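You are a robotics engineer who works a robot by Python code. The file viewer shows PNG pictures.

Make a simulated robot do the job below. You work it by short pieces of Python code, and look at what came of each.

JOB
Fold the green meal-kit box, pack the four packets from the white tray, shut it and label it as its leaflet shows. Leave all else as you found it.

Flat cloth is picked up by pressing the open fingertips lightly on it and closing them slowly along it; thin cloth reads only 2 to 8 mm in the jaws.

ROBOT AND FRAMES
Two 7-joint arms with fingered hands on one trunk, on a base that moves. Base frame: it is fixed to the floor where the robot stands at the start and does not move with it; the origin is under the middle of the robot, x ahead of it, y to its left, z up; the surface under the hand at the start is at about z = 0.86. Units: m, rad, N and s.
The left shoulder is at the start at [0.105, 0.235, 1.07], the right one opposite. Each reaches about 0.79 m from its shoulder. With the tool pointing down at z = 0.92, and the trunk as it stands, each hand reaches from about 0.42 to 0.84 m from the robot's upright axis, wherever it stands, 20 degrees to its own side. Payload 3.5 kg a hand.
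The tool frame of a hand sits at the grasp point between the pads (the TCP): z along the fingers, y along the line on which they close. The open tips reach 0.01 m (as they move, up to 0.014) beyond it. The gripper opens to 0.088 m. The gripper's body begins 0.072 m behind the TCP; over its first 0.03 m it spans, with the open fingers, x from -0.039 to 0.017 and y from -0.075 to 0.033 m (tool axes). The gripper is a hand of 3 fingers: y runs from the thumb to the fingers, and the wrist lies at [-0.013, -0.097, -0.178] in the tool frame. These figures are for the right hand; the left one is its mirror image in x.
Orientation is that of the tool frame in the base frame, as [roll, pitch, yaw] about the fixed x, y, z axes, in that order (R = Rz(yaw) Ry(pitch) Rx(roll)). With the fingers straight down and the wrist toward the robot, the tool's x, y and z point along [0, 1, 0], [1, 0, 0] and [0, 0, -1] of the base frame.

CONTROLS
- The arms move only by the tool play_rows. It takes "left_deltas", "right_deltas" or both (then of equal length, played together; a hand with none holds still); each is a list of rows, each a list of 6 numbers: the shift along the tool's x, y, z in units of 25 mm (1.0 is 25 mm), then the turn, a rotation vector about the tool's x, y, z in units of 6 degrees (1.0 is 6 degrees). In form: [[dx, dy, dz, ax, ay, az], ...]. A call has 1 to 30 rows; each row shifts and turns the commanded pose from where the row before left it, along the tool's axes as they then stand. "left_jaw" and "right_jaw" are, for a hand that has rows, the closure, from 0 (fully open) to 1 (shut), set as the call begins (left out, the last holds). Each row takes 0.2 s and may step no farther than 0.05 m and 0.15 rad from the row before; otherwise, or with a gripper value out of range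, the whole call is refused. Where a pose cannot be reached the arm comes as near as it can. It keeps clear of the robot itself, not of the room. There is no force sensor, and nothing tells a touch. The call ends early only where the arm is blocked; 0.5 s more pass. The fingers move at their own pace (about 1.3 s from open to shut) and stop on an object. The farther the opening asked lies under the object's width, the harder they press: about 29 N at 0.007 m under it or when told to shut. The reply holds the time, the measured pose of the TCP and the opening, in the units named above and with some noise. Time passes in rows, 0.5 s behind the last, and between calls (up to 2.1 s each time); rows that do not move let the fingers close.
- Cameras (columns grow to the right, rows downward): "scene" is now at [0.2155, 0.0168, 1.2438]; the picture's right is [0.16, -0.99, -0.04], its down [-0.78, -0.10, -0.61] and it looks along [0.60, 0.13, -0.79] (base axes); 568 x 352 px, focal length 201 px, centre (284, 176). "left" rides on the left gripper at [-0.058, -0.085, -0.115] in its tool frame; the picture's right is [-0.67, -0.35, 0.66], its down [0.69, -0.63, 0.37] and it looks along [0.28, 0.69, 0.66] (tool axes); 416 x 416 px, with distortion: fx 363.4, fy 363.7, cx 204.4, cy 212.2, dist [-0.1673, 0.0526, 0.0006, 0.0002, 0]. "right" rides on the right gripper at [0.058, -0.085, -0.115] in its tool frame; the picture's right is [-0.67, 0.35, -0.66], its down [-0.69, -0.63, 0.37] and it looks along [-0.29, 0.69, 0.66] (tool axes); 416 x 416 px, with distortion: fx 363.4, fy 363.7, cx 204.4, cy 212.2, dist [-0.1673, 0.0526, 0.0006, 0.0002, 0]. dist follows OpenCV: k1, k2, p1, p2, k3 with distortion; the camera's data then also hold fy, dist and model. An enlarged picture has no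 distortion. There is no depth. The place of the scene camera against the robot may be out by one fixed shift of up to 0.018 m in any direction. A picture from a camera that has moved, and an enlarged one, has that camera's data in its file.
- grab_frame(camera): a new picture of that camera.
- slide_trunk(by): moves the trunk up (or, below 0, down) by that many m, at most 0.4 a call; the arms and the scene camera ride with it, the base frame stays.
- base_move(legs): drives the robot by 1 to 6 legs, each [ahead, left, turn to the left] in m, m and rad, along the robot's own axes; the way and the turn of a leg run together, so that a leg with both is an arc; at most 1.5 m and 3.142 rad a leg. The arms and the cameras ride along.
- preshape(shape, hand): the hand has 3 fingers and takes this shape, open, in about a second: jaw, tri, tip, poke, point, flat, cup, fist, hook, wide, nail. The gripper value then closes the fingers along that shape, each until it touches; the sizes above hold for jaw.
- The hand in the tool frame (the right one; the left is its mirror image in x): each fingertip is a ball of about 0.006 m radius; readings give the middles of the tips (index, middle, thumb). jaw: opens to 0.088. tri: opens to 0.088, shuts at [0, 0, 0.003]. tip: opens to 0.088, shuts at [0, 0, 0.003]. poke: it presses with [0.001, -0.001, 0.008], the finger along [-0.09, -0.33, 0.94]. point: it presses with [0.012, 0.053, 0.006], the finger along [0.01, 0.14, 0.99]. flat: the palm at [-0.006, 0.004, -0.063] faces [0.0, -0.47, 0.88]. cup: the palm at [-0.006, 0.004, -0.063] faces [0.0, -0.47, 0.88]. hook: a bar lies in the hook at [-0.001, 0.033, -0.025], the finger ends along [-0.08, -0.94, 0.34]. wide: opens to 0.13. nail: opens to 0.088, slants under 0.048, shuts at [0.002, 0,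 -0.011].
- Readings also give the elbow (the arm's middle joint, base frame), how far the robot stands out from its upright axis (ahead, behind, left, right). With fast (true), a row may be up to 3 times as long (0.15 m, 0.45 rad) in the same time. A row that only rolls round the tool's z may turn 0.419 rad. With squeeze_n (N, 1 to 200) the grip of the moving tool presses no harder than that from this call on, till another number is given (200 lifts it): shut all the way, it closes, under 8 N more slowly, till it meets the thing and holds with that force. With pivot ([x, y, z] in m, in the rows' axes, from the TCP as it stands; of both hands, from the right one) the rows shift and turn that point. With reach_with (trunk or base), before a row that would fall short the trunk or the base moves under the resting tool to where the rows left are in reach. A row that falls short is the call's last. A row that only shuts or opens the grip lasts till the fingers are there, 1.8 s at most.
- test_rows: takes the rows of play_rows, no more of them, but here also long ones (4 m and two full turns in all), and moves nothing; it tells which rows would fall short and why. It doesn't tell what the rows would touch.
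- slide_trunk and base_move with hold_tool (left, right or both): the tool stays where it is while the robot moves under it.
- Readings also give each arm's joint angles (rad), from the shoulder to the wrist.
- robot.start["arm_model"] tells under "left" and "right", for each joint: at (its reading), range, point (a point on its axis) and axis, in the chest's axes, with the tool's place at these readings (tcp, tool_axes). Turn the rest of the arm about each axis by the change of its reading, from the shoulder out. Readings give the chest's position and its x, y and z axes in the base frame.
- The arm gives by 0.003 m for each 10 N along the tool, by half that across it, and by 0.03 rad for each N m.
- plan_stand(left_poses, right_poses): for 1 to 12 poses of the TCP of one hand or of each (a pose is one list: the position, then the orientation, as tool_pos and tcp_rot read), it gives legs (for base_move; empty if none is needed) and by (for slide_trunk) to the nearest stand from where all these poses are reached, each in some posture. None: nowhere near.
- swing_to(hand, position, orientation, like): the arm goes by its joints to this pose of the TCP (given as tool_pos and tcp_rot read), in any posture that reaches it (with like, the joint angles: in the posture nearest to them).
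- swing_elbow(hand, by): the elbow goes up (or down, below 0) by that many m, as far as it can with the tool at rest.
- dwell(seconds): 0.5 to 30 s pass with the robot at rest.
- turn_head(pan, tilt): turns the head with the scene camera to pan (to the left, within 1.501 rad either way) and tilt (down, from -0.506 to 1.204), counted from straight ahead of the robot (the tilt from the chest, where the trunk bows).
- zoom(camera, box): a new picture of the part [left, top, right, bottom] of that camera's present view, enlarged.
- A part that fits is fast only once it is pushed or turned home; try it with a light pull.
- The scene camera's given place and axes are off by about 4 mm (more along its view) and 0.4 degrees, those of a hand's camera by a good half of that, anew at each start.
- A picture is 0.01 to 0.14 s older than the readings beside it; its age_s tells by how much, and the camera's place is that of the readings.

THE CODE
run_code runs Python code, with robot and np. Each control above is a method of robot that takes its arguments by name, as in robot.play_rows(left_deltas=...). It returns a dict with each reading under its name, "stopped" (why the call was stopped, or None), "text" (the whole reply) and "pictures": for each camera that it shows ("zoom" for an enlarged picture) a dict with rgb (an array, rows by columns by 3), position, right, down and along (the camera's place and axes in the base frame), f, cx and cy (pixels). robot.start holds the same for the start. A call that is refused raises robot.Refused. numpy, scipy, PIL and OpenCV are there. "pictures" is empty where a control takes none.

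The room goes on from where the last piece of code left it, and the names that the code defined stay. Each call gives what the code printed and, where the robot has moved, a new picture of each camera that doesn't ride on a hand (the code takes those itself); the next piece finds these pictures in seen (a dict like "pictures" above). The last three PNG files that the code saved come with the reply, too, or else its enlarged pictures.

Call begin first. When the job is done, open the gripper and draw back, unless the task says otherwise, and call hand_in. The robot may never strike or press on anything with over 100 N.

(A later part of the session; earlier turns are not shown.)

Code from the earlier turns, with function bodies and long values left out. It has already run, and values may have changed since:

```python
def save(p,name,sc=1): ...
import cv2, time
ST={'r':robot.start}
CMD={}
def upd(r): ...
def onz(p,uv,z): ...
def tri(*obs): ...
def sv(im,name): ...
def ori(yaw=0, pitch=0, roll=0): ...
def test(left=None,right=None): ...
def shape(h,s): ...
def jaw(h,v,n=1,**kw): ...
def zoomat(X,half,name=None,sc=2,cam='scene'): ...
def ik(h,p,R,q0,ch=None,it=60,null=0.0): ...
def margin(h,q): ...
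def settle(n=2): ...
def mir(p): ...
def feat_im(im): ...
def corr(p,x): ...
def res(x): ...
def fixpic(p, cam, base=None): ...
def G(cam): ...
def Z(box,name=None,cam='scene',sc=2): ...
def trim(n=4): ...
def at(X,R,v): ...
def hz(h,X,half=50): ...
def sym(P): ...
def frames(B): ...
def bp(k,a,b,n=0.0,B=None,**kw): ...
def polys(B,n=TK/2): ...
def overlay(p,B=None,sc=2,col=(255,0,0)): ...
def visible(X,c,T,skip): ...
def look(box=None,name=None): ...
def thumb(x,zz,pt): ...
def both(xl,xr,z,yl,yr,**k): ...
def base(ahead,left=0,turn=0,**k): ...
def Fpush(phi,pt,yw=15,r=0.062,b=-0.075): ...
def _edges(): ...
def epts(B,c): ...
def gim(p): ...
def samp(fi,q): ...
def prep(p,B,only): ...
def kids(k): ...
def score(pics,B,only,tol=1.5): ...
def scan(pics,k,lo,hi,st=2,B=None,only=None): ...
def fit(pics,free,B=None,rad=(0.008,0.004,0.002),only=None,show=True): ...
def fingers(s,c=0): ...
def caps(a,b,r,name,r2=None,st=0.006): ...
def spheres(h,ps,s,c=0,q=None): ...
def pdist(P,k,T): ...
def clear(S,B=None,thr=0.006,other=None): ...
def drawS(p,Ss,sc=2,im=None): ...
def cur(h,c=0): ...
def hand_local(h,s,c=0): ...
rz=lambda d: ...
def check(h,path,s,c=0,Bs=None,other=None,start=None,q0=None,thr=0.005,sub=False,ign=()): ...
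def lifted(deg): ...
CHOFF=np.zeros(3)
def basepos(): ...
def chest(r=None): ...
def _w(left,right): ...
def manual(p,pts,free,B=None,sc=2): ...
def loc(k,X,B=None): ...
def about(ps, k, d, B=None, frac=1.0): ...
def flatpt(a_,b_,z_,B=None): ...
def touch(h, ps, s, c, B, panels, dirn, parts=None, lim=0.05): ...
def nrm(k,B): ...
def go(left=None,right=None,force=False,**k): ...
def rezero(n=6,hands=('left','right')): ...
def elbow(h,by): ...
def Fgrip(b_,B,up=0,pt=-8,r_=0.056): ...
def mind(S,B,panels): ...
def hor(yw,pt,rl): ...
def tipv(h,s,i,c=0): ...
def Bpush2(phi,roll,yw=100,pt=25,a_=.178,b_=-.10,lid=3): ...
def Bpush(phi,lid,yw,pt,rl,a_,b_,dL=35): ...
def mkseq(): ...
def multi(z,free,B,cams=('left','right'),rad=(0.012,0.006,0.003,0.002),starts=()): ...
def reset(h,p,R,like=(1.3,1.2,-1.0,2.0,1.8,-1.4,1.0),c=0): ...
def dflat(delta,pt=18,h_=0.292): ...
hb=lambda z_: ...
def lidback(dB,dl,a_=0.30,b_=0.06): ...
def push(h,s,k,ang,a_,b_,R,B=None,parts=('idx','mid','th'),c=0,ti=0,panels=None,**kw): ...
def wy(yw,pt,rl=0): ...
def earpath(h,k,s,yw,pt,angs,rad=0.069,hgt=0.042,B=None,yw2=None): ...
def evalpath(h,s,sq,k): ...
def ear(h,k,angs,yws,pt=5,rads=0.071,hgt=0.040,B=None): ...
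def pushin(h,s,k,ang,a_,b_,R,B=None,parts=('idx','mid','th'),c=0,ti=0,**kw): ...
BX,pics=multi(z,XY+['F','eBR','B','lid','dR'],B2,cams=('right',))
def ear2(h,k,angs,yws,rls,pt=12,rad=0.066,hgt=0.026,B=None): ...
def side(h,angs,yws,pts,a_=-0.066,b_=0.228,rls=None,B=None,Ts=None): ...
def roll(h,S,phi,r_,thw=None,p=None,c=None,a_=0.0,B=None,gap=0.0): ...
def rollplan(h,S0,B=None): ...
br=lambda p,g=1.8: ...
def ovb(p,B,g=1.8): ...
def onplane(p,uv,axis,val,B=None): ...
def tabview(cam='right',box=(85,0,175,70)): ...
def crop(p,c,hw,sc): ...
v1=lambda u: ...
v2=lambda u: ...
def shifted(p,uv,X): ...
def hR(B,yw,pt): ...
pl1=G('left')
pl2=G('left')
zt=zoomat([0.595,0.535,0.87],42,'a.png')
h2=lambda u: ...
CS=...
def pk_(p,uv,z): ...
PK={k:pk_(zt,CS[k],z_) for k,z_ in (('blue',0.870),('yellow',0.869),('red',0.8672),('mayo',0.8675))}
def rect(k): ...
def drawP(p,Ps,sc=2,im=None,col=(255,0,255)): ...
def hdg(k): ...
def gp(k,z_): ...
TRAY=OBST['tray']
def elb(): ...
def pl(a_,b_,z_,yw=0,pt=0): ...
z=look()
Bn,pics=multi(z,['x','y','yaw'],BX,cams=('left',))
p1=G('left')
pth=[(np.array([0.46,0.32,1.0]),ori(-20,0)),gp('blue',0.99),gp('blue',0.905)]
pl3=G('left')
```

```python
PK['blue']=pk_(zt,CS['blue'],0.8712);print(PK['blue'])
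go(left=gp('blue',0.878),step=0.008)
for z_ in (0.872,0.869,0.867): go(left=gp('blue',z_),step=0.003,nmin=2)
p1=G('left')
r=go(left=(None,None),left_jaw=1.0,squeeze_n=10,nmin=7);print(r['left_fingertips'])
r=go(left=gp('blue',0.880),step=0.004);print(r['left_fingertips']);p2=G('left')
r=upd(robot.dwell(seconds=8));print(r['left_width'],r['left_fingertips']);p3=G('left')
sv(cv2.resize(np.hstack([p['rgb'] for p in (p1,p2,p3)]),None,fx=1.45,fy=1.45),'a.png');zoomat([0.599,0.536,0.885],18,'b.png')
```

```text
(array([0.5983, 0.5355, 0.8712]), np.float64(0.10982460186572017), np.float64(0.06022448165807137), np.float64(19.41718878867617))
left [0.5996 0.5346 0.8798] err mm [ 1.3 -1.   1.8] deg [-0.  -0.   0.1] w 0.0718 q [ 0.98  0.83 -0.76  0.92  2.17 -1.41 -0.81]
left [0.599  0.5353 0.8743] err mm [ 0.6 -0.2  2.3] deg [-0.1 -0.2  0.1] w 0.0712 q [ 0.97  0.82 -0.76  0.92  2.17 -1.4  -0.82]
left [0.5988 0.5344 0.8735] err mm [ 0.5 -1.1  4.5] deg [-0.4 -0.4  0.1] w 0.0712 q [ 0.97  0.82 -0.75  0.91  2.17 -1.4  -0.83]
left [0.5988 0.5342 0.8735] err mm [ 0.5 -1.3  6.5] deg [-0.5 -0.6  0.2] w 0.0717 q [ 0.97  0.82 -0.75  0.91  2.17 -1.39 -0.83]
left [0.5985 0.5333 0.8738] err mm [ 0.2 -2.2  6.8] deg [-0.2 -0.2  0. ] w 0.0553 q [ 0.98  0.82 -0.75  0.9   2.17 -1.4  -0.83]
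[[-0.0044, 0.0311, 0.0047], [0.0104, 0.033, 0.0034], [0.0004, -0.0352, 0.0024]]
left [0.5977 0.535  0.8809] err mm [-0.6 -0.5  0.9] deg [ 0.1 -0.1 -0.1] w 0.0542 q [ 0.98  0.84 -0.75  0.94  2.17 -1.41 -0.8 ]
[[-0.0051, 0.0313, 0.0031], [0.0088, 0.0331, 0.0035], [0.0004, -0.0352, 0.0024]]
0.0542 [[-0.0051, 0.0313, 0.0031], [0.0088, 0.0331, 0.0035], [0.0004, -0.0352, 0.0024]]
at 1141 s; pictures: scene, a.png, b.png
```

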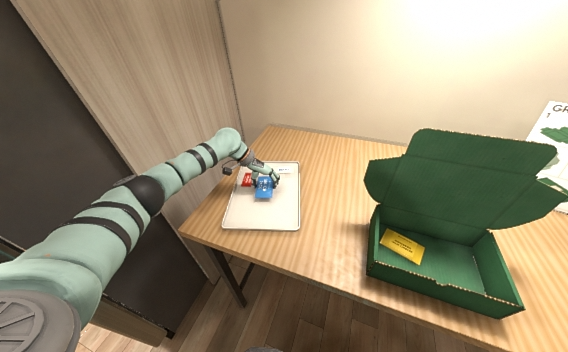

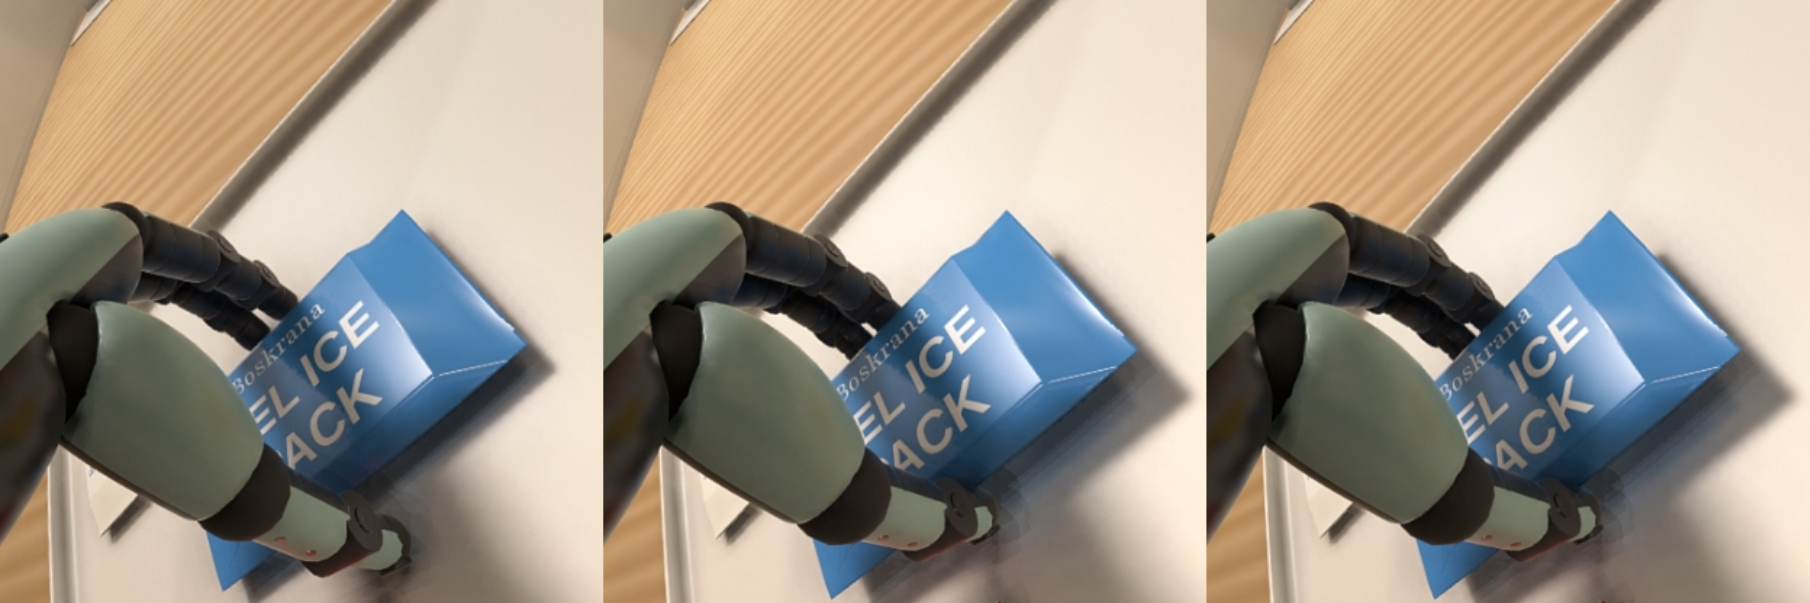

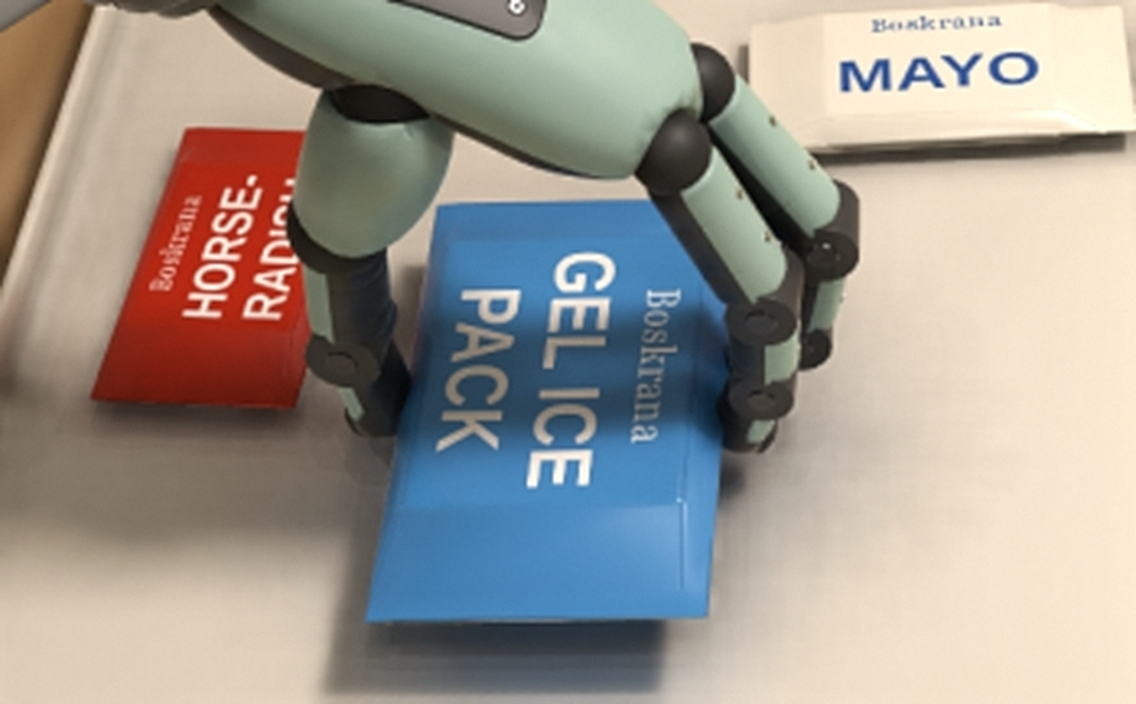

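```python
def ikq(ps,q0=(1.41,0,-1.35,1.1,1.1,-1.59,1.98)):
    q,e,_=ik('left',ps[0],ps[1],q0,null=0.05);return '%.0f/%.2f/%.2f'%(e*1000,margin('left',q),q[3])
for off in ((0,0,0),(0,-0.10,0),(0,-0.15,0)):
    CHOFF[:]=off
    print(off,[ikq(pl(a_,b_,0.873,yw)) for a_,b_,yw in ((0.025,-0.056,0),(-0.01,-0.056,0),(0.01,-0.056,-30),(0.005,-0.07,-80))])
CHOFF[:]=0
```

```text
(0, 0, 0) ['74/0.00/0.36', '109/0.00/0.32', '0/0.01/0.44', '36/0.11/0.43']
(0, -0.1, 0) ['0/0.32/0.99', '0/0.36/1.16', '0/0.50/1.21', '0/0.48/0.94']
(0, -0.15, 0) ['0/0.51/1.25', '0/0.53/1.40', '0/0.67/1.41', '0/0.67/1.16']
at 1141 s; pictures: none, as the robot has not moved
```

```python
def held(w0,tol=0.008):
    w=ST['r']['left_width'];assert w>w0-tol,('LOST',w)
go(left=gp('blue',0.905),step=0.008);held(0.054)
pth=[(np.array([0.52,0.46,0.908]),ori(-35,0)),(np.array([0.46,0.41,0.908]),ori(0,0))]
go(left=pth,step=0.012,rstep=0.07);held(0.054);p2=G('left')
base(0,-0.15);held(0.054)
upd(robot.turn_head(pan=0.0,tilt=0.65))
z=look();Bn=fit(z,['x','y','yaw'],BX);BX.update(Bn);p3=G('left')
pth=[(np.array([0.46,0.26,0.97]),ori(0,0)),pl(0.0,0.10,0.97),pl(0.015,-0.056,0.955),pl(0.026,-0.056,0.885)]
check('left',pth,'jaw',0.35,BX,thr=0.012,sub=True);print(test(left=pth))
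sv(cv2.resize(np.hstack([p['rgb'] for p in (p2,p3)]),None,fx=1.45,fy=1.45),'a.png');sv(overlay(z),'b.png')
```

```text
left [0.5988 0.536  0.9069] err mm [0.5 0.5 1.9] deg [ 0.  -0.1 -0.1] w 0.0542 q [ 1.    0.87 -0.75  0.99  2.19 -1.44 -0.74]
left [0.4592 0.408  0.9084] err mm [-0.8 -2.   0.4] deg [ 0.2 -0.   0.1] w 0.0532 q [ 0.84  0.95 -0.98  2.17  1.05 -1.75  1.84]
base at [0.0134 0.0929] 0.005 None
fit {'x': 0.4902, 'y': 0.0387, 'yaw': -0.5} n 188 med 0.57
l 0 ok m 0.28 q4 2.24 {}
l 1 ok m 0.56 q4 1.95 {}
l 2 ok m 0.54 q4 1.43 {}
l 3 ok m 0.50 q4 1.28 {'mid1:B': 11, 'mid2:B': 11}
every row is in reach
left fingertips at the last pose, as now bent (base frame): [[0.647, 0.008, 0.882], [0.652, 0.022, 0.882], [0.586, 0.034, 0.883]]
at 1152 s; pictures: scene, a.png, b.png
```

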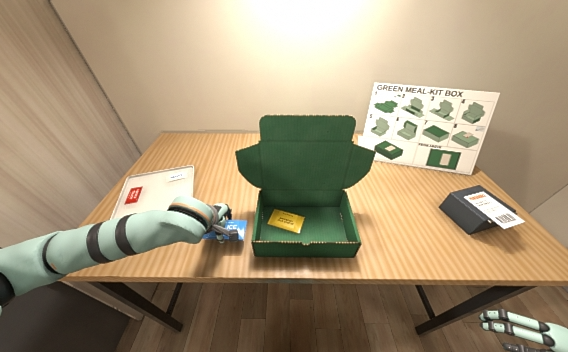

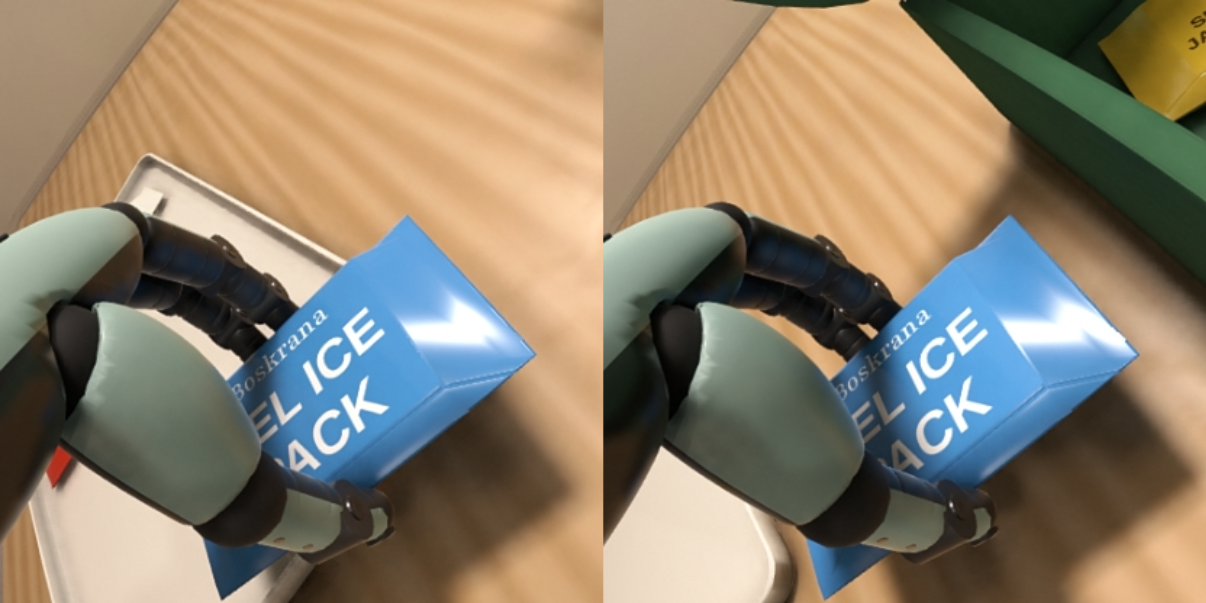

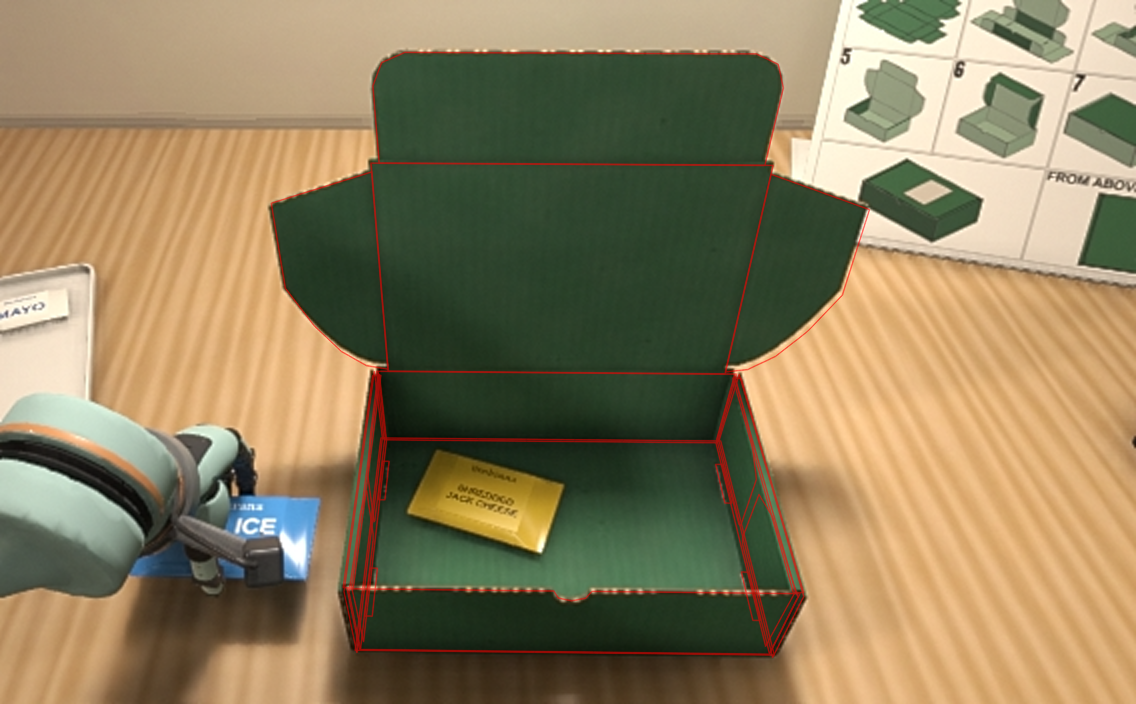

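```python
pth=[(np.array([0.46,0.255,0.962]),ori(0,0)),pl(0.0,0.10,0.962),pl(0.008,0.03,0.945),pl(0.02,-0.055,0.905)]
go(left=pth,step=0.016);held(0.053)
go(left=pl(0.028,-0.055,0.888),step=0.008);held(0.053)
go(left=pl(0.028,-0.055,0.8755),step=0.005)
go(left=(None,None),left_jaw=0.22,nmin=4)
go(left=[pl(0.027,-0.055,0.90),pl(0.01,-0.05,0.99)],step=0.012)
go(left=(np.array([0.45,0.27,1.0]),ori(0,0)),step=0.025)
z=look();save(z,'a.png',2)
```

```text
left [ 0.5109 -0.0174  0.9043] err mm [ 1.2 -0.9 -0.7] deg [0.1 0.2 0.1] w 0.0517 q [ 1.25  0.11 -1.16  1.36  1.04 -1.82  1.97]
left [ 0.5192 -0.0174  0.8877] err mm [ 1.5 -0.9 -0.3] deg [-0.1  0.2  0.1] w 0.0528 q [ 1.24  0.1  -1.18  1.3   1.   -1.74  1.93]
left [ 0.5192 -0.0171  0.8729] err mm [ 1.6 -0.6 -2.6] deg [-0.1  0.2  0.1] w 0.0526 q [ 1.23  0.09 -1.2   1.27  0.96 -1.7   1.92]
left [ 0.5192 -0.0171  0.8733] err mm [ 1.6 -0.6 -2.2] deg [-0.2  0.2  0.1] w 0.0677 q [ 1.23  0.09 -1.2   1.27  0.96 -1.7   1.92]
left [ 0.4997 -0.0126  0.9885] err mm [-0.  -1.2 -1.5] deg [-0.2  0.1  0.1] w 0.0677 q [ 1.36  0.17 -1.05  1.52  1.28 -2.09  2.09]
left [0.4492 0.2695 0.997 ] err mm [-0.8 -0.5 -3. ] deg [-0.  -0.2 -0.2] w 0.0677 q [ 0.92  1.03 -0.77  2.32  1.41 -1.98  1.91]
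at 1166 s; pictures: scene, a.png
```

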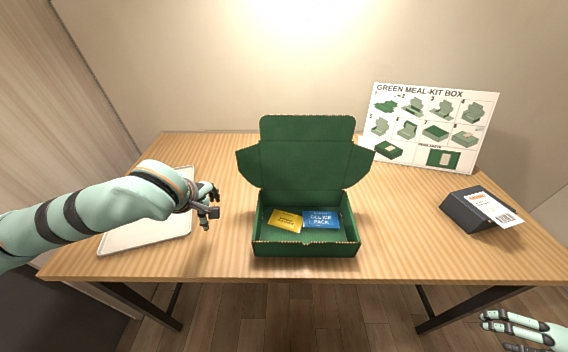

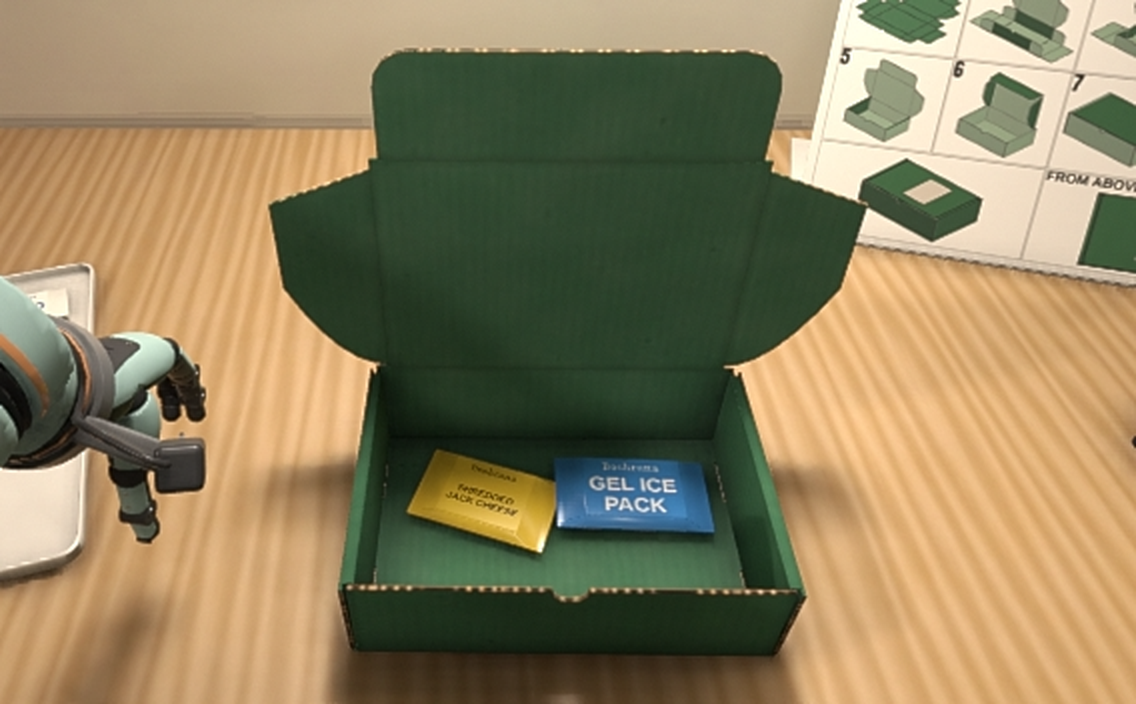

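```python
base(0.025,0.175)
upd(robot.turn_head(pan=0.35,tilt=0.65))
shape('left','nail');r=jaw('left',0.45)
zt=zoomat([0.66,0.56,0.87],26,'b.png')
for k in ('red','mayo'): print(k,[ikq(gp(k,z_),(1.0,0.88,-0.76,0.98,2.2,-1.44,-0.74) if k=='red' else (1.2,0.8,-1.1,1.2,1.5,-1.6,1.9)) for z_ in (0.858,0.9)])
sv(drawP(zt,[rect('red'),rect('mayo')]),'b.png')
pth=[gp('red',0.97),gp('red',0.895)]
check('left',pth,'nail',0.45,BX,thr=0.03,sub=True);print(test(left=pth+[gp('red',0.856)]))
```

```text
base at [0.0408 0.2635] 0.005 None
left nail [[-0.0006, 0.0484, 0.0025], [0.008, -0.0026, -0.0345], [0.0, -0.0503, 0.0008]] 0.0754
left jaw 0.45 [[-0.0002, 0.0301, -0.0107], [0.0084, -0.0026, -0.0399], [0.0005, -0.0308, -0.0113]] 0.0479
red ['0/0.34/0.38', '0/0.58/0.62']
mayo ['0/0.82/0.86', '0/0.93/0.97']
l 0 ok m 0.59 q4 0.77 {}
l 1 ok m 0.56 q4 0.60 {'idx2:tray': 14, 'idx3:tray': 8, 'mid1:tray': 25, 'mid2:tray': 25, 'mid3:tray': 27, 'th2:tray': 16, 'th3:tray': 8}
every row is in reach
left fingertips at the last pose, as now bent (base frame): [[0.908, 0.57, 0.868], [0.917, 0.603, 0.897], [0.911, 0.631, 0.868]]
at 1173 s; pictures: scene, b.png
```

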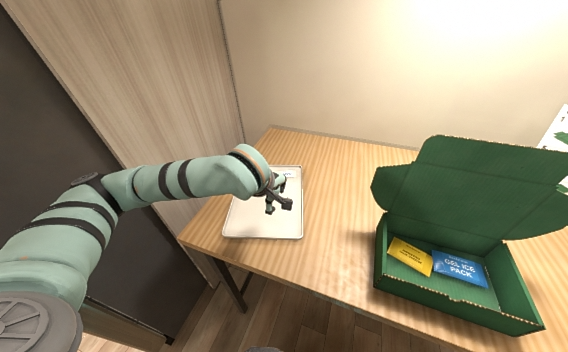

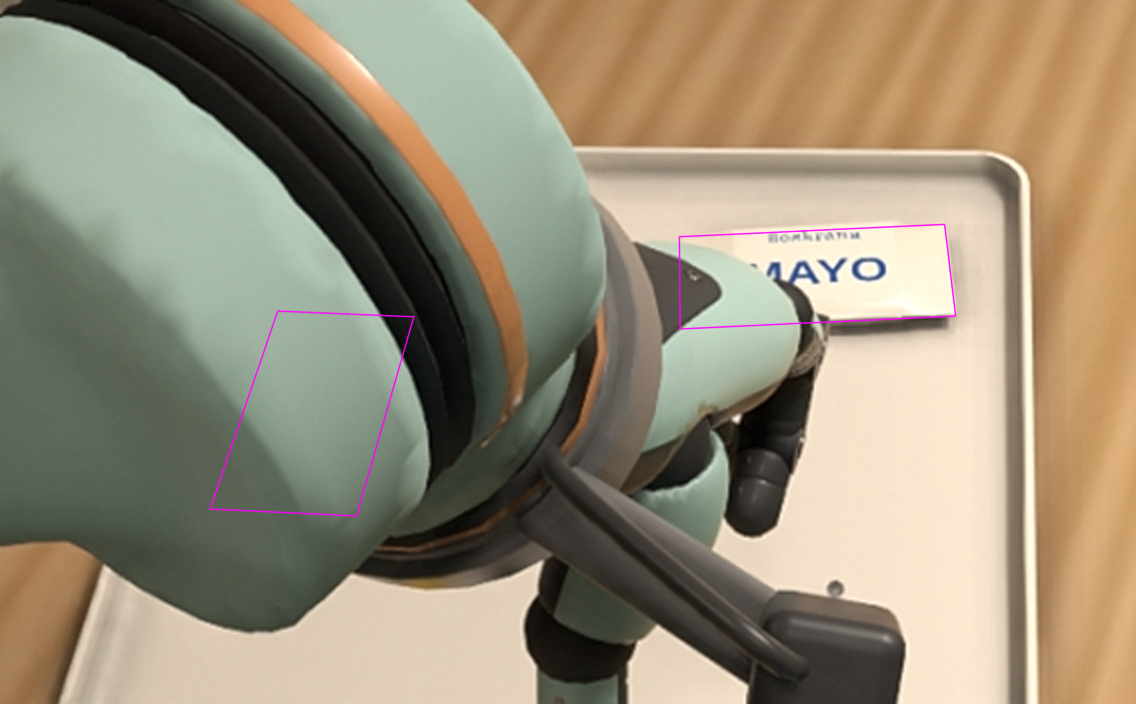

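```python
X,e=tri((zt,h2((1014,163))),(pl1,h2((302,217))),(pl2,h2((351,312))));print(X,e)
zr_=X[2]
Tm=TRAY[1];tc=TRAY[0]
for uv in ((700,152),(900,153)): print('far rim',((onz(zt,h2(uv),zr_)-tc)@Tm).round(4))
for uv in ((1028,300),(1032,600)): print('right rim',((onz(zt,h2(uv),zr_)-tc)@Tm).round(4))
for uv in ((100,580),(65,690)): print('left rim',((onz(zt,h2(uv),zr_)-tc)@Tm).round(4))
for k in ('red','mayo'): print(k,((rect(k)-tc)@Tm).round(4))
shape('left','jaw');r=jaw('left',0.42)
go(left=[gp('red',0.97),gp('red',0.895)],step=0.02);print(elb())
sv(drawP(G('left'),[rect('red')]),'a.png')
```

```text
[0.7791 0.4672 0.8707] [0.0004, 0.0015, 0.0012]
far rim [ 0.16   -0.0254  0.0007]
far rim [ 0.1602 -0.086   0.0007]
right rim [ 0.095  -0.1234  0.0007]
right rim [-0.0174 -0.1225  0.0007]
left rim [-0.0156  0.1176  0.0007]
left rim [-0.052   0.1178  0.0007]
red [[ 0.091   0.0918 -0.0028]
 [ 0.0892  0.052  -0.0028]
 [ 0.0114  0.0555 -0.0028]
 [ 0.0132  0.0953 -0.0028]]
mayo [[ 0.1311 -0.0997 -0.0025]
 [ 0.0915 -0.103  -0.0025]
 [ 0.0849 -0.025  -0.0025]
 [ 0.1246 -0.0217 -0.0025]]
left jaw [[-0.0046, 0.0479, 0.0015], [0.0095, 0.0435, 0.0047], [-0.0009, -0.0495, 0.0018]] 0.0761
left jaw 0.42 [[-0.0048, 0.0301, 0.0028], [0.0086, 0.0309, 0.0034], [0.0002, -0.0305, 0.0029]] 0.0496
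left [0.621  0.6202 0.8949] err mm [-0.6 -0.4 -0.1] deg [-0.2  0.1 -0.3] w 0.0509 q [ 1.    0.78 -0.47  0.66  2.15 -1.76 -0.94]
[0.329 0.661 1.103]
at 1180 s; pictures: scene, a.png
```

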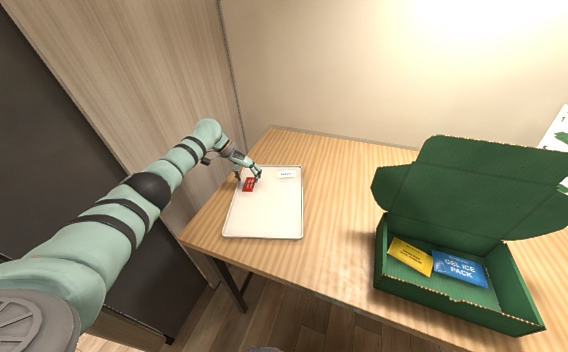

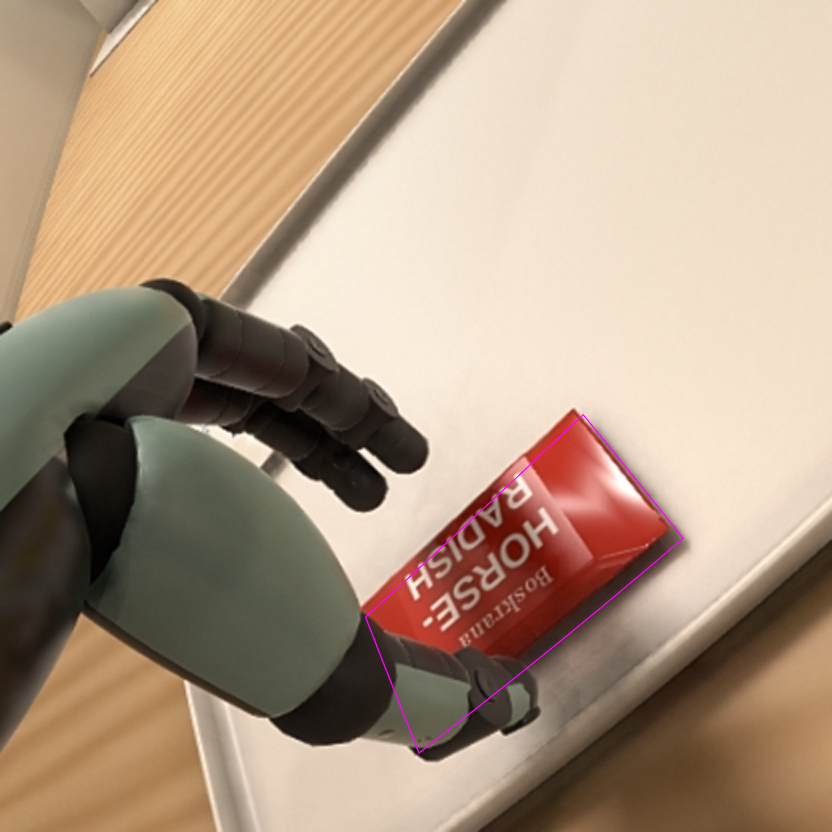

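```python
PK['red']=(PK['red'][0]+ori(-75,0).apply([0,0.002,0])+[0,0,0.001],)+PK['red'][1:]
go(left=gp('red',0.880),step=0.006);go(left=gp('red',0.8745),step=0.003,nmin=2)
r=go(left=(None,None),left_jaw=1.0,squeeze_n=8,nmin=6);print(r['left_fingertips']);p1=G('left')
c=PK['red'][0]
r=go(left=[(np.array([c[0]-0.005,c[1]-0.03,0.8755]),ori(-72,0)),(np.array([0.575,0.545,0.8755]),ori(-35,0))],step=0.008,rstep=0.07);print(r['left_fingertips']);p2=G('left')
go(left=(None,None),left_jaw=0.42,nmin=4)
go(left=(CMD['left'][0]+[0,0,0.03],None),step=0.01)
PK['red']=(np.array([0.575,0.545,0.868]),0.078,0.04,55.0)
sv(cv2.resize(np.hstack([p1['rgb'],p2['rgb'],drawP(G('left'),[rect('red')],sc=1)]),None,fx=1.45,fy=1.45),'a.png')
```

```text
left [0.6217 0.6176 0.8808] err mm [-0.5 -1.1  0.8] deg [-0.3  0.  -0.3] w 0.0509 q [ 1.01  0.76 -0.47  0.61  2.13 -1.74 -0.98]
left [0.6225 0.6172 0.8751] err mm [ 0.3 -1.5  0.6] deg [-0.2  0.1 -0.3] w 0.0509 q [ 1.01  0.74 -0.47  0.58  2.12 -1.73 -1.  ]
left [0.6223 0.6174 0.8755] err mm [ 0.1 -1.3  1. ] deg [-0.2  0.1 -0.3] w 0.032 q [ 1.01  0.74 -0.47  0.58  2.12 -1.73 -1.  ]
[[-0.0056, 0.0201, 0.0031], [0.0094, 0.0211, 0.0033], [-0.0002, -0.0239, 0.0019]]
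left [0.5758 0.5456 0.8771] err mm [0.8 0.6 1.6] deg [ 0.3 -0.1 -0.3] w 0.0302 q [ 0.62  0.96 -0.54  1.58  1.48 -1.14  0.16]
[[-0.0043, 0.0188, 0.0035], [0.0088, 0.0203, 0.0025], [0.0015, -0.0225, 0.0032]]
left [0.5769 0.5454 0.8765] err mm [1.9 0.4 1. ] deg [-0.  -0.2  0. ] w 0.05 q [ 0.62  0.96 -0.54  1.59  1.48 -1.14  0.16]
left [0.574  0.5455 0.9066] err mm [-1.   0.5  1.1] deg [-0.  -0.2  0. ] w 0.05 q [ 0.65  1.01 -0.53  1.64  1.53 -1.19  0.22]
at 1190 s; pictures: scene, a.png
```

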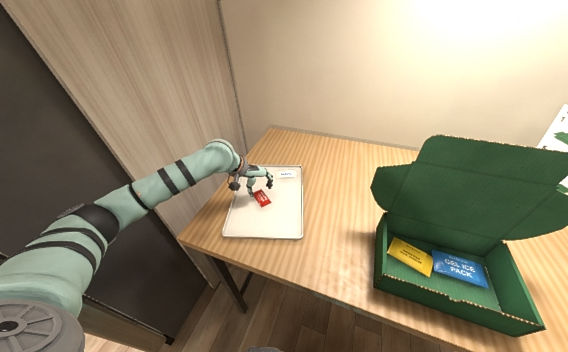

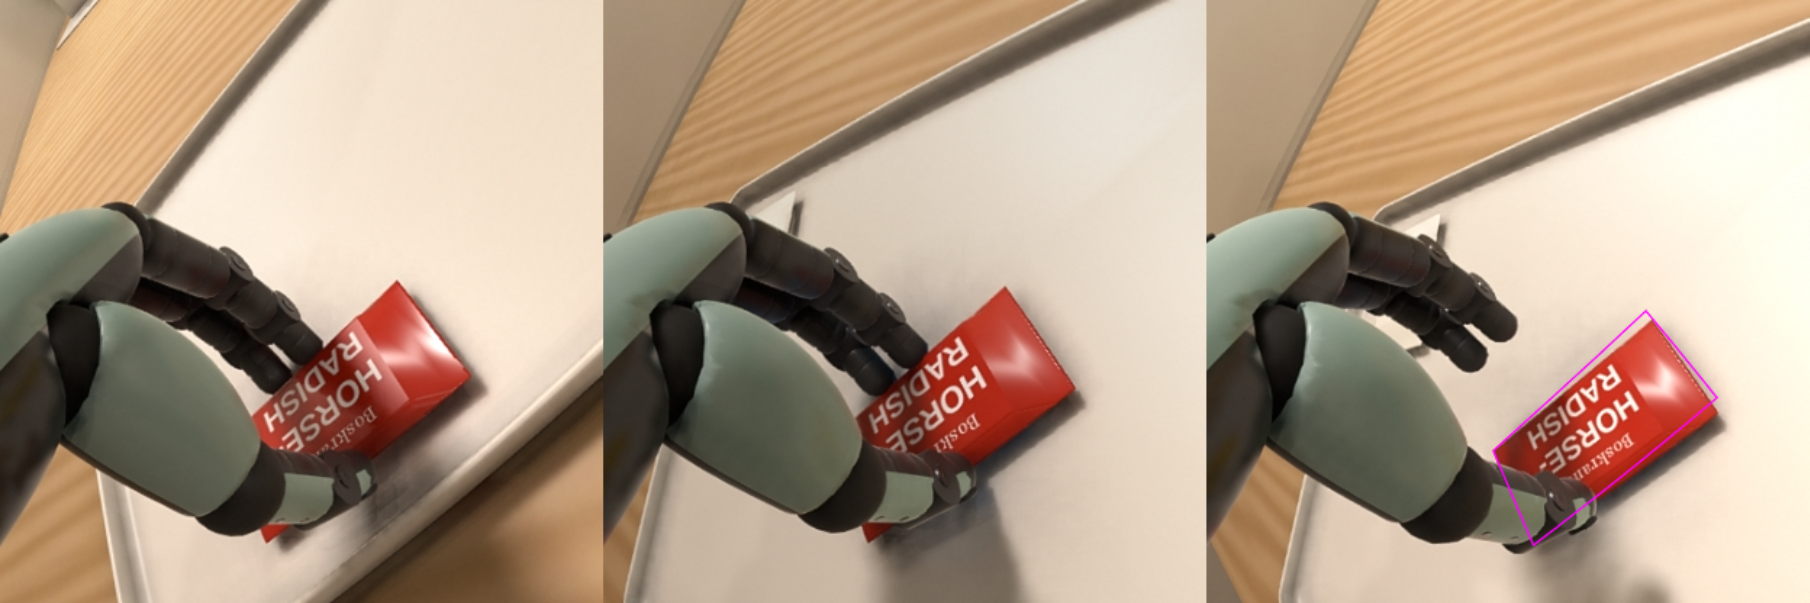

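```python
go(left=[(CMD['left'][0]+[0.03,0,0.02],None),gp('mayo',0.93),gp('mayo',0.895)],step=0.02)
sv(drawP(G('left'),[rect('mayo')]),'a.png')
```

```text
left [0.7167 0.5074 0.8941] err mm [-0.1 -0.7 -0.9] deg [-0.3  0.1 -0.2] w 0.05 q [ 1.07  0.55 -0.71  1.    0.88 -1.41  1.34]
at 1193 s; pictures: scene, a.png
```

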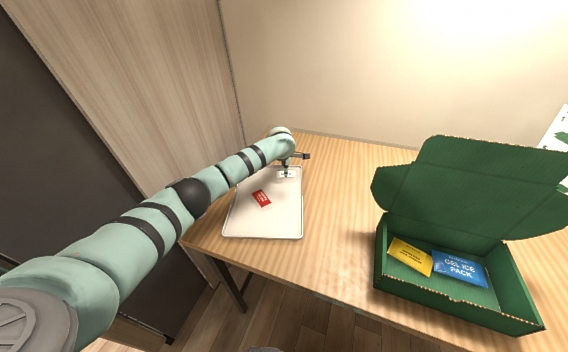

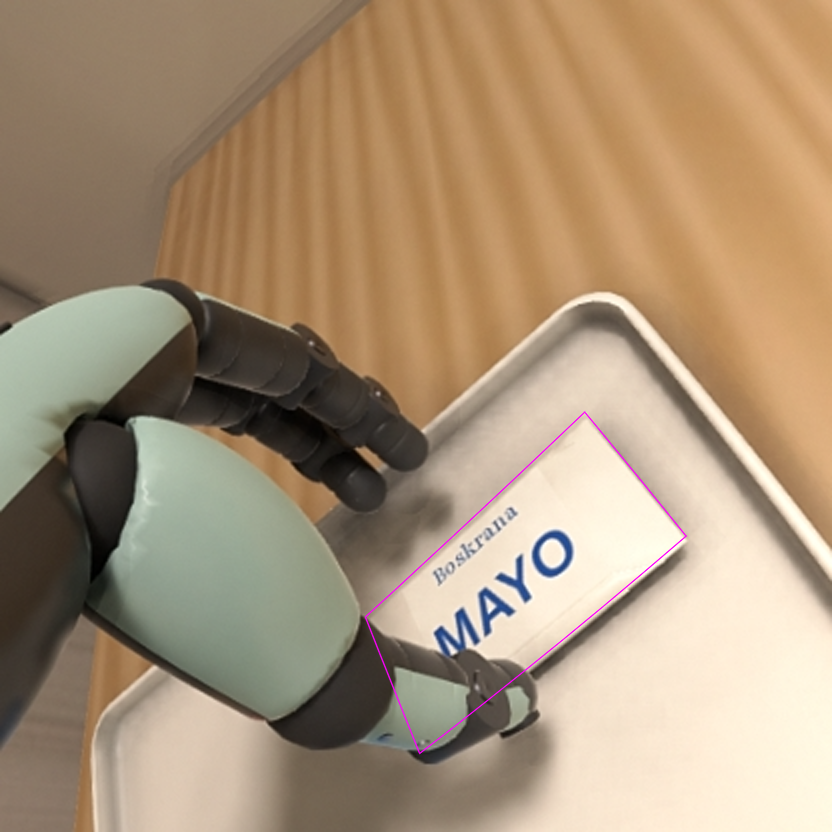

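```python
PK['mayo']=(PK['mayo'][0]+ori(22,0).apply([0,-0.001,0]),)+PK['mayo'][1:]
go(left=gp('mayo',0.880),step=0.006);go(left=gp('mayo',0.8745),step=0.003,nmin=2)
r=go(left=(None,None),left_jaw=1.0,squeeze_n=6,nmin=6);print(r['left_fingertips'])
r=go(left=(np.array([0.680,0.505,0.8750]),ori(15,0)),step=0.007);print(r['left_fingertips'])
go(left=(None,None),left_jaw=0.42,nmin=4)
go(left=(CMD['left'][0]+[0,0,0.035],None),step=0.01)
PK['mayo']=(np.array([0.679,0.505,0.868]),0.078,0.04,-75.0)
shape('left','nail');jaw('left',0.44)
go(left=gp('mayo',0.89))
p1=G('left');sv(drawP(p1,[rect('mayo')]),'a.png')
go(left=[(np.array([0.60,0.40,0.96]),ori(15,0))],step=0.025)
zt=zoomat([0.63,0.52,0.87],26);sv(drawP(zt,[rect('red'),rect('mayo')]),'b.png')
```

```text
left [0.717  0.5073 0.8809] err mm [ 1.2 -0.4  0.9] deg [-0.3  0.1 -0.1] w 0.05 q [ 1.06  0.53 -0.72  0.96  0.86 -1.37  1.34]
left [0.716  0.5054 0.875 ] err mm [ 0.2 -2.3  0.5] deg [-0.3  0.1 -0.1] w 0.05 q [ 1.06  0.53 -0.73  0.96  0.85 -1.36  1.34]
left [0.7158 0.5056 0.875 ] err mm [ 0.  -2.   0.5] deg [-0.3  0.1 -0.2] w 0.0311 q [ 1.06  0.53 -0.73  0.96  0.85 -1.35  1.33]
[[-0.0037, 0.0216, 0.0045], [0.0095, 0.021, 0.0034], [0.0, -0.0229, 0.0032]]
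left [0.6802 0.5045 0.8768] err mm [ 0.2 -0.5  1.8] deg [-0.2 -0.   0. ] w 0.0308 q [ 0.95  0.65 -0.74  1.24  0.92 -1.4   1.33]
[[-0.0037, 0.0216, 0.0045], [0.0095, 0.021, 0.0034], [0.0005, -0.023, 0.0032]]
left [0.6798 0.5044 0.8764] err mm [-0.2 -0.6  1.4] deg [-0.3  0.1  0. ] w 0.0511 q [ 0.95  0.65 -0.74  1.24  0.92 -1.4   1.33]
left [0.6819 0.5027 0.9108] err mm [ 1.9 -2.3  0.8] deg [-0.3  0.1  0. ] w 0.0511 q [ 0.98  0.67 -0.71  1.3   0.98 -1.5   1.35]
left nail [[-0.0008, 0.0483, 0.0012], [0.0073, -0.003, -0.0374], [-0.0003, -0.05, 0.0011]] 0.0776
left jaw 0.44 [[0.0007, 0.0274, -0.0083], [0.0078, -0.0031, -0.04], [0.0002, -0.0301, -0.0087]] 0.05
left [0.6793 0.5036 0.8895] err mm [ 0.3 -1.4 -0.5] deg [-0.3  0.   0.1] w 0.0493 q [ 0.96  0.66 -0.72  1.27  0.94 -1.44  1.34]
left [0.6016 0.3979 0.963 ] err mm [ 1.6 -2.1  3. ] deg [-0.3 -0.1  0.1] w 0.0493 q [ 0.98  0.58 -0.72  1.7   1.13 -2.05  1.83]
at 1207 s; pictures: scene, a.png, b.png
```

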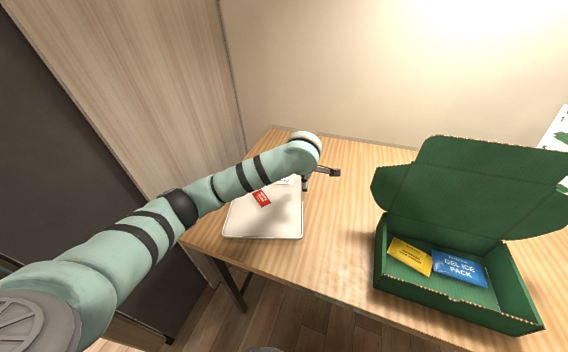

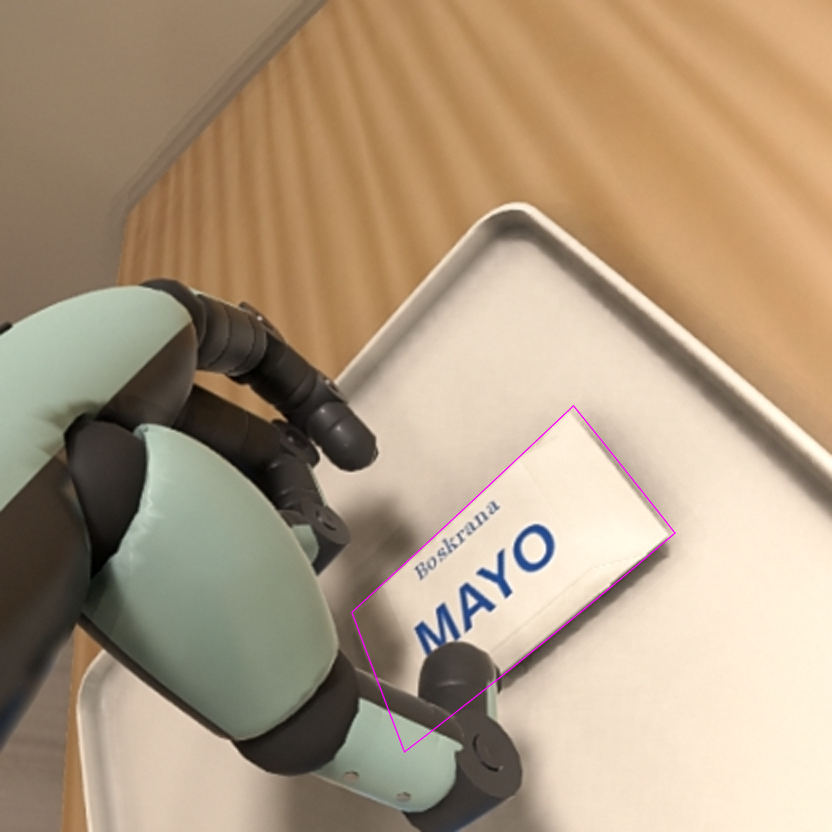

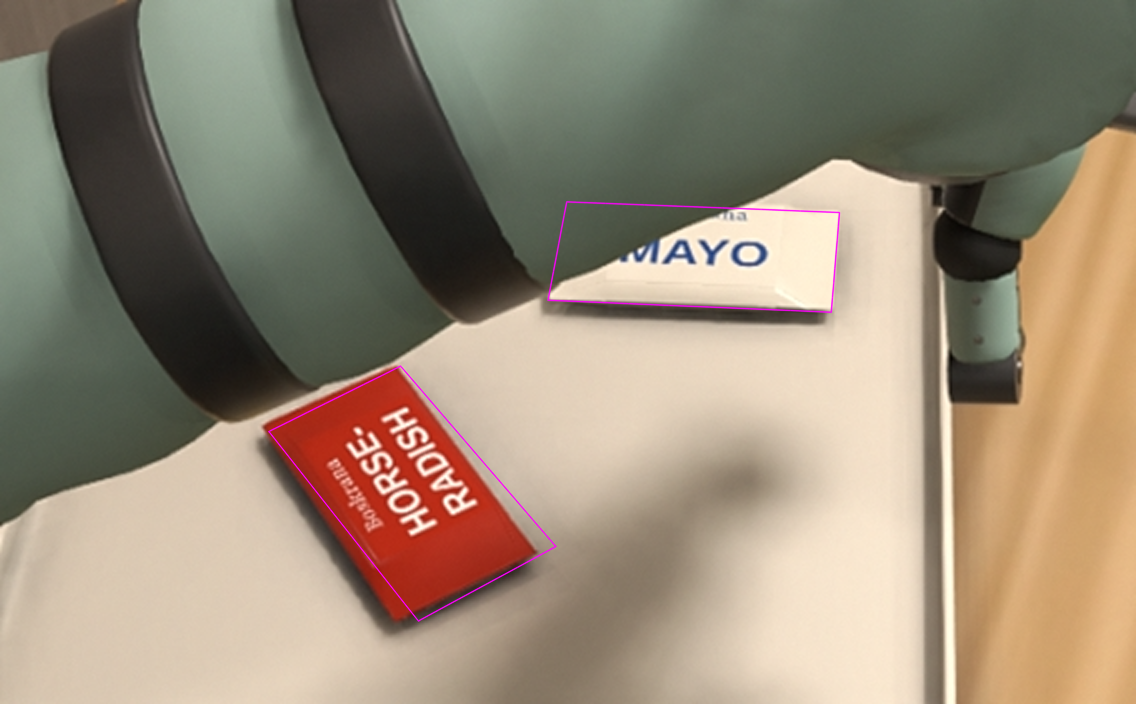

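```python
PK['red']=pk_(zt,((263,427),(398,366),(537,553),(398,622)),0.868);print(PK['red'],hdg('red'))
go(left=[gp('red',0.93),gp('red',0.88)],step=0.02);p0=drawP(G('left'),[rect('red')],sc=1)
for z_ in (0.866,0.863,0.860,0.858): go(left=gp('red',z_),step=0.005,nmin=2)
sv(cv2.resize(np.hstack([p0,G('left')['rgb']]),None,fx=2,fy=2),'a.png');zoomat(PK['red'][0],18,'b.png')
```

```text
(array([0.5738, 0.5478, 0.868 ]), np.float64(0.07765871740782003), np.float64(0.03963428033462677), np.float64(52.01096866485819)) -37.98903133514182
left [0.5729 0.5457 0.881 ] err mm [-0.9 -2.1  1. ] deg [-0.1  0.1 -0. ] w 0.0493 q [ 0.62  0.95 -0.51  1.58  1.54 -1.18  0.09]
left [0.5749 0.5467 0.8676] err mm [ 1.1 -1.1  1.6] deg [-0.2  0.1 -0.1] w 0.0493 q [ 0.6   0.93 -0.51  1.55  1.52 -1.15  0.05]
left [0.5734 0.5492 0.863 ] err mm [-0.4  1.4 -0. ] deg [-0.2  0.2 -0. ] w 0.0493 q [ 0.6   0.93 -0.51  1.55  1.51 -1.14  0.04]
left [0.5747 0.5472 0.8623] err mm [ 0.9 -0.6  2.3] deg [-0.1  0.1 -0.1] w 0.0493 q [ 0.6   0.92 -0.52  1.54  1.51 -1.14  0.04]
left [0.5745 0.5468 0.8611] err mm [ 0.7 -1.   3.1] deg [-0.   0.1 -0. ] w 0.049 q [ 0.6   0.92 -0.52  1.53  1.51 -1.14  0.04]
at 1214 s; pictures: scene, a.png, b.png
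```

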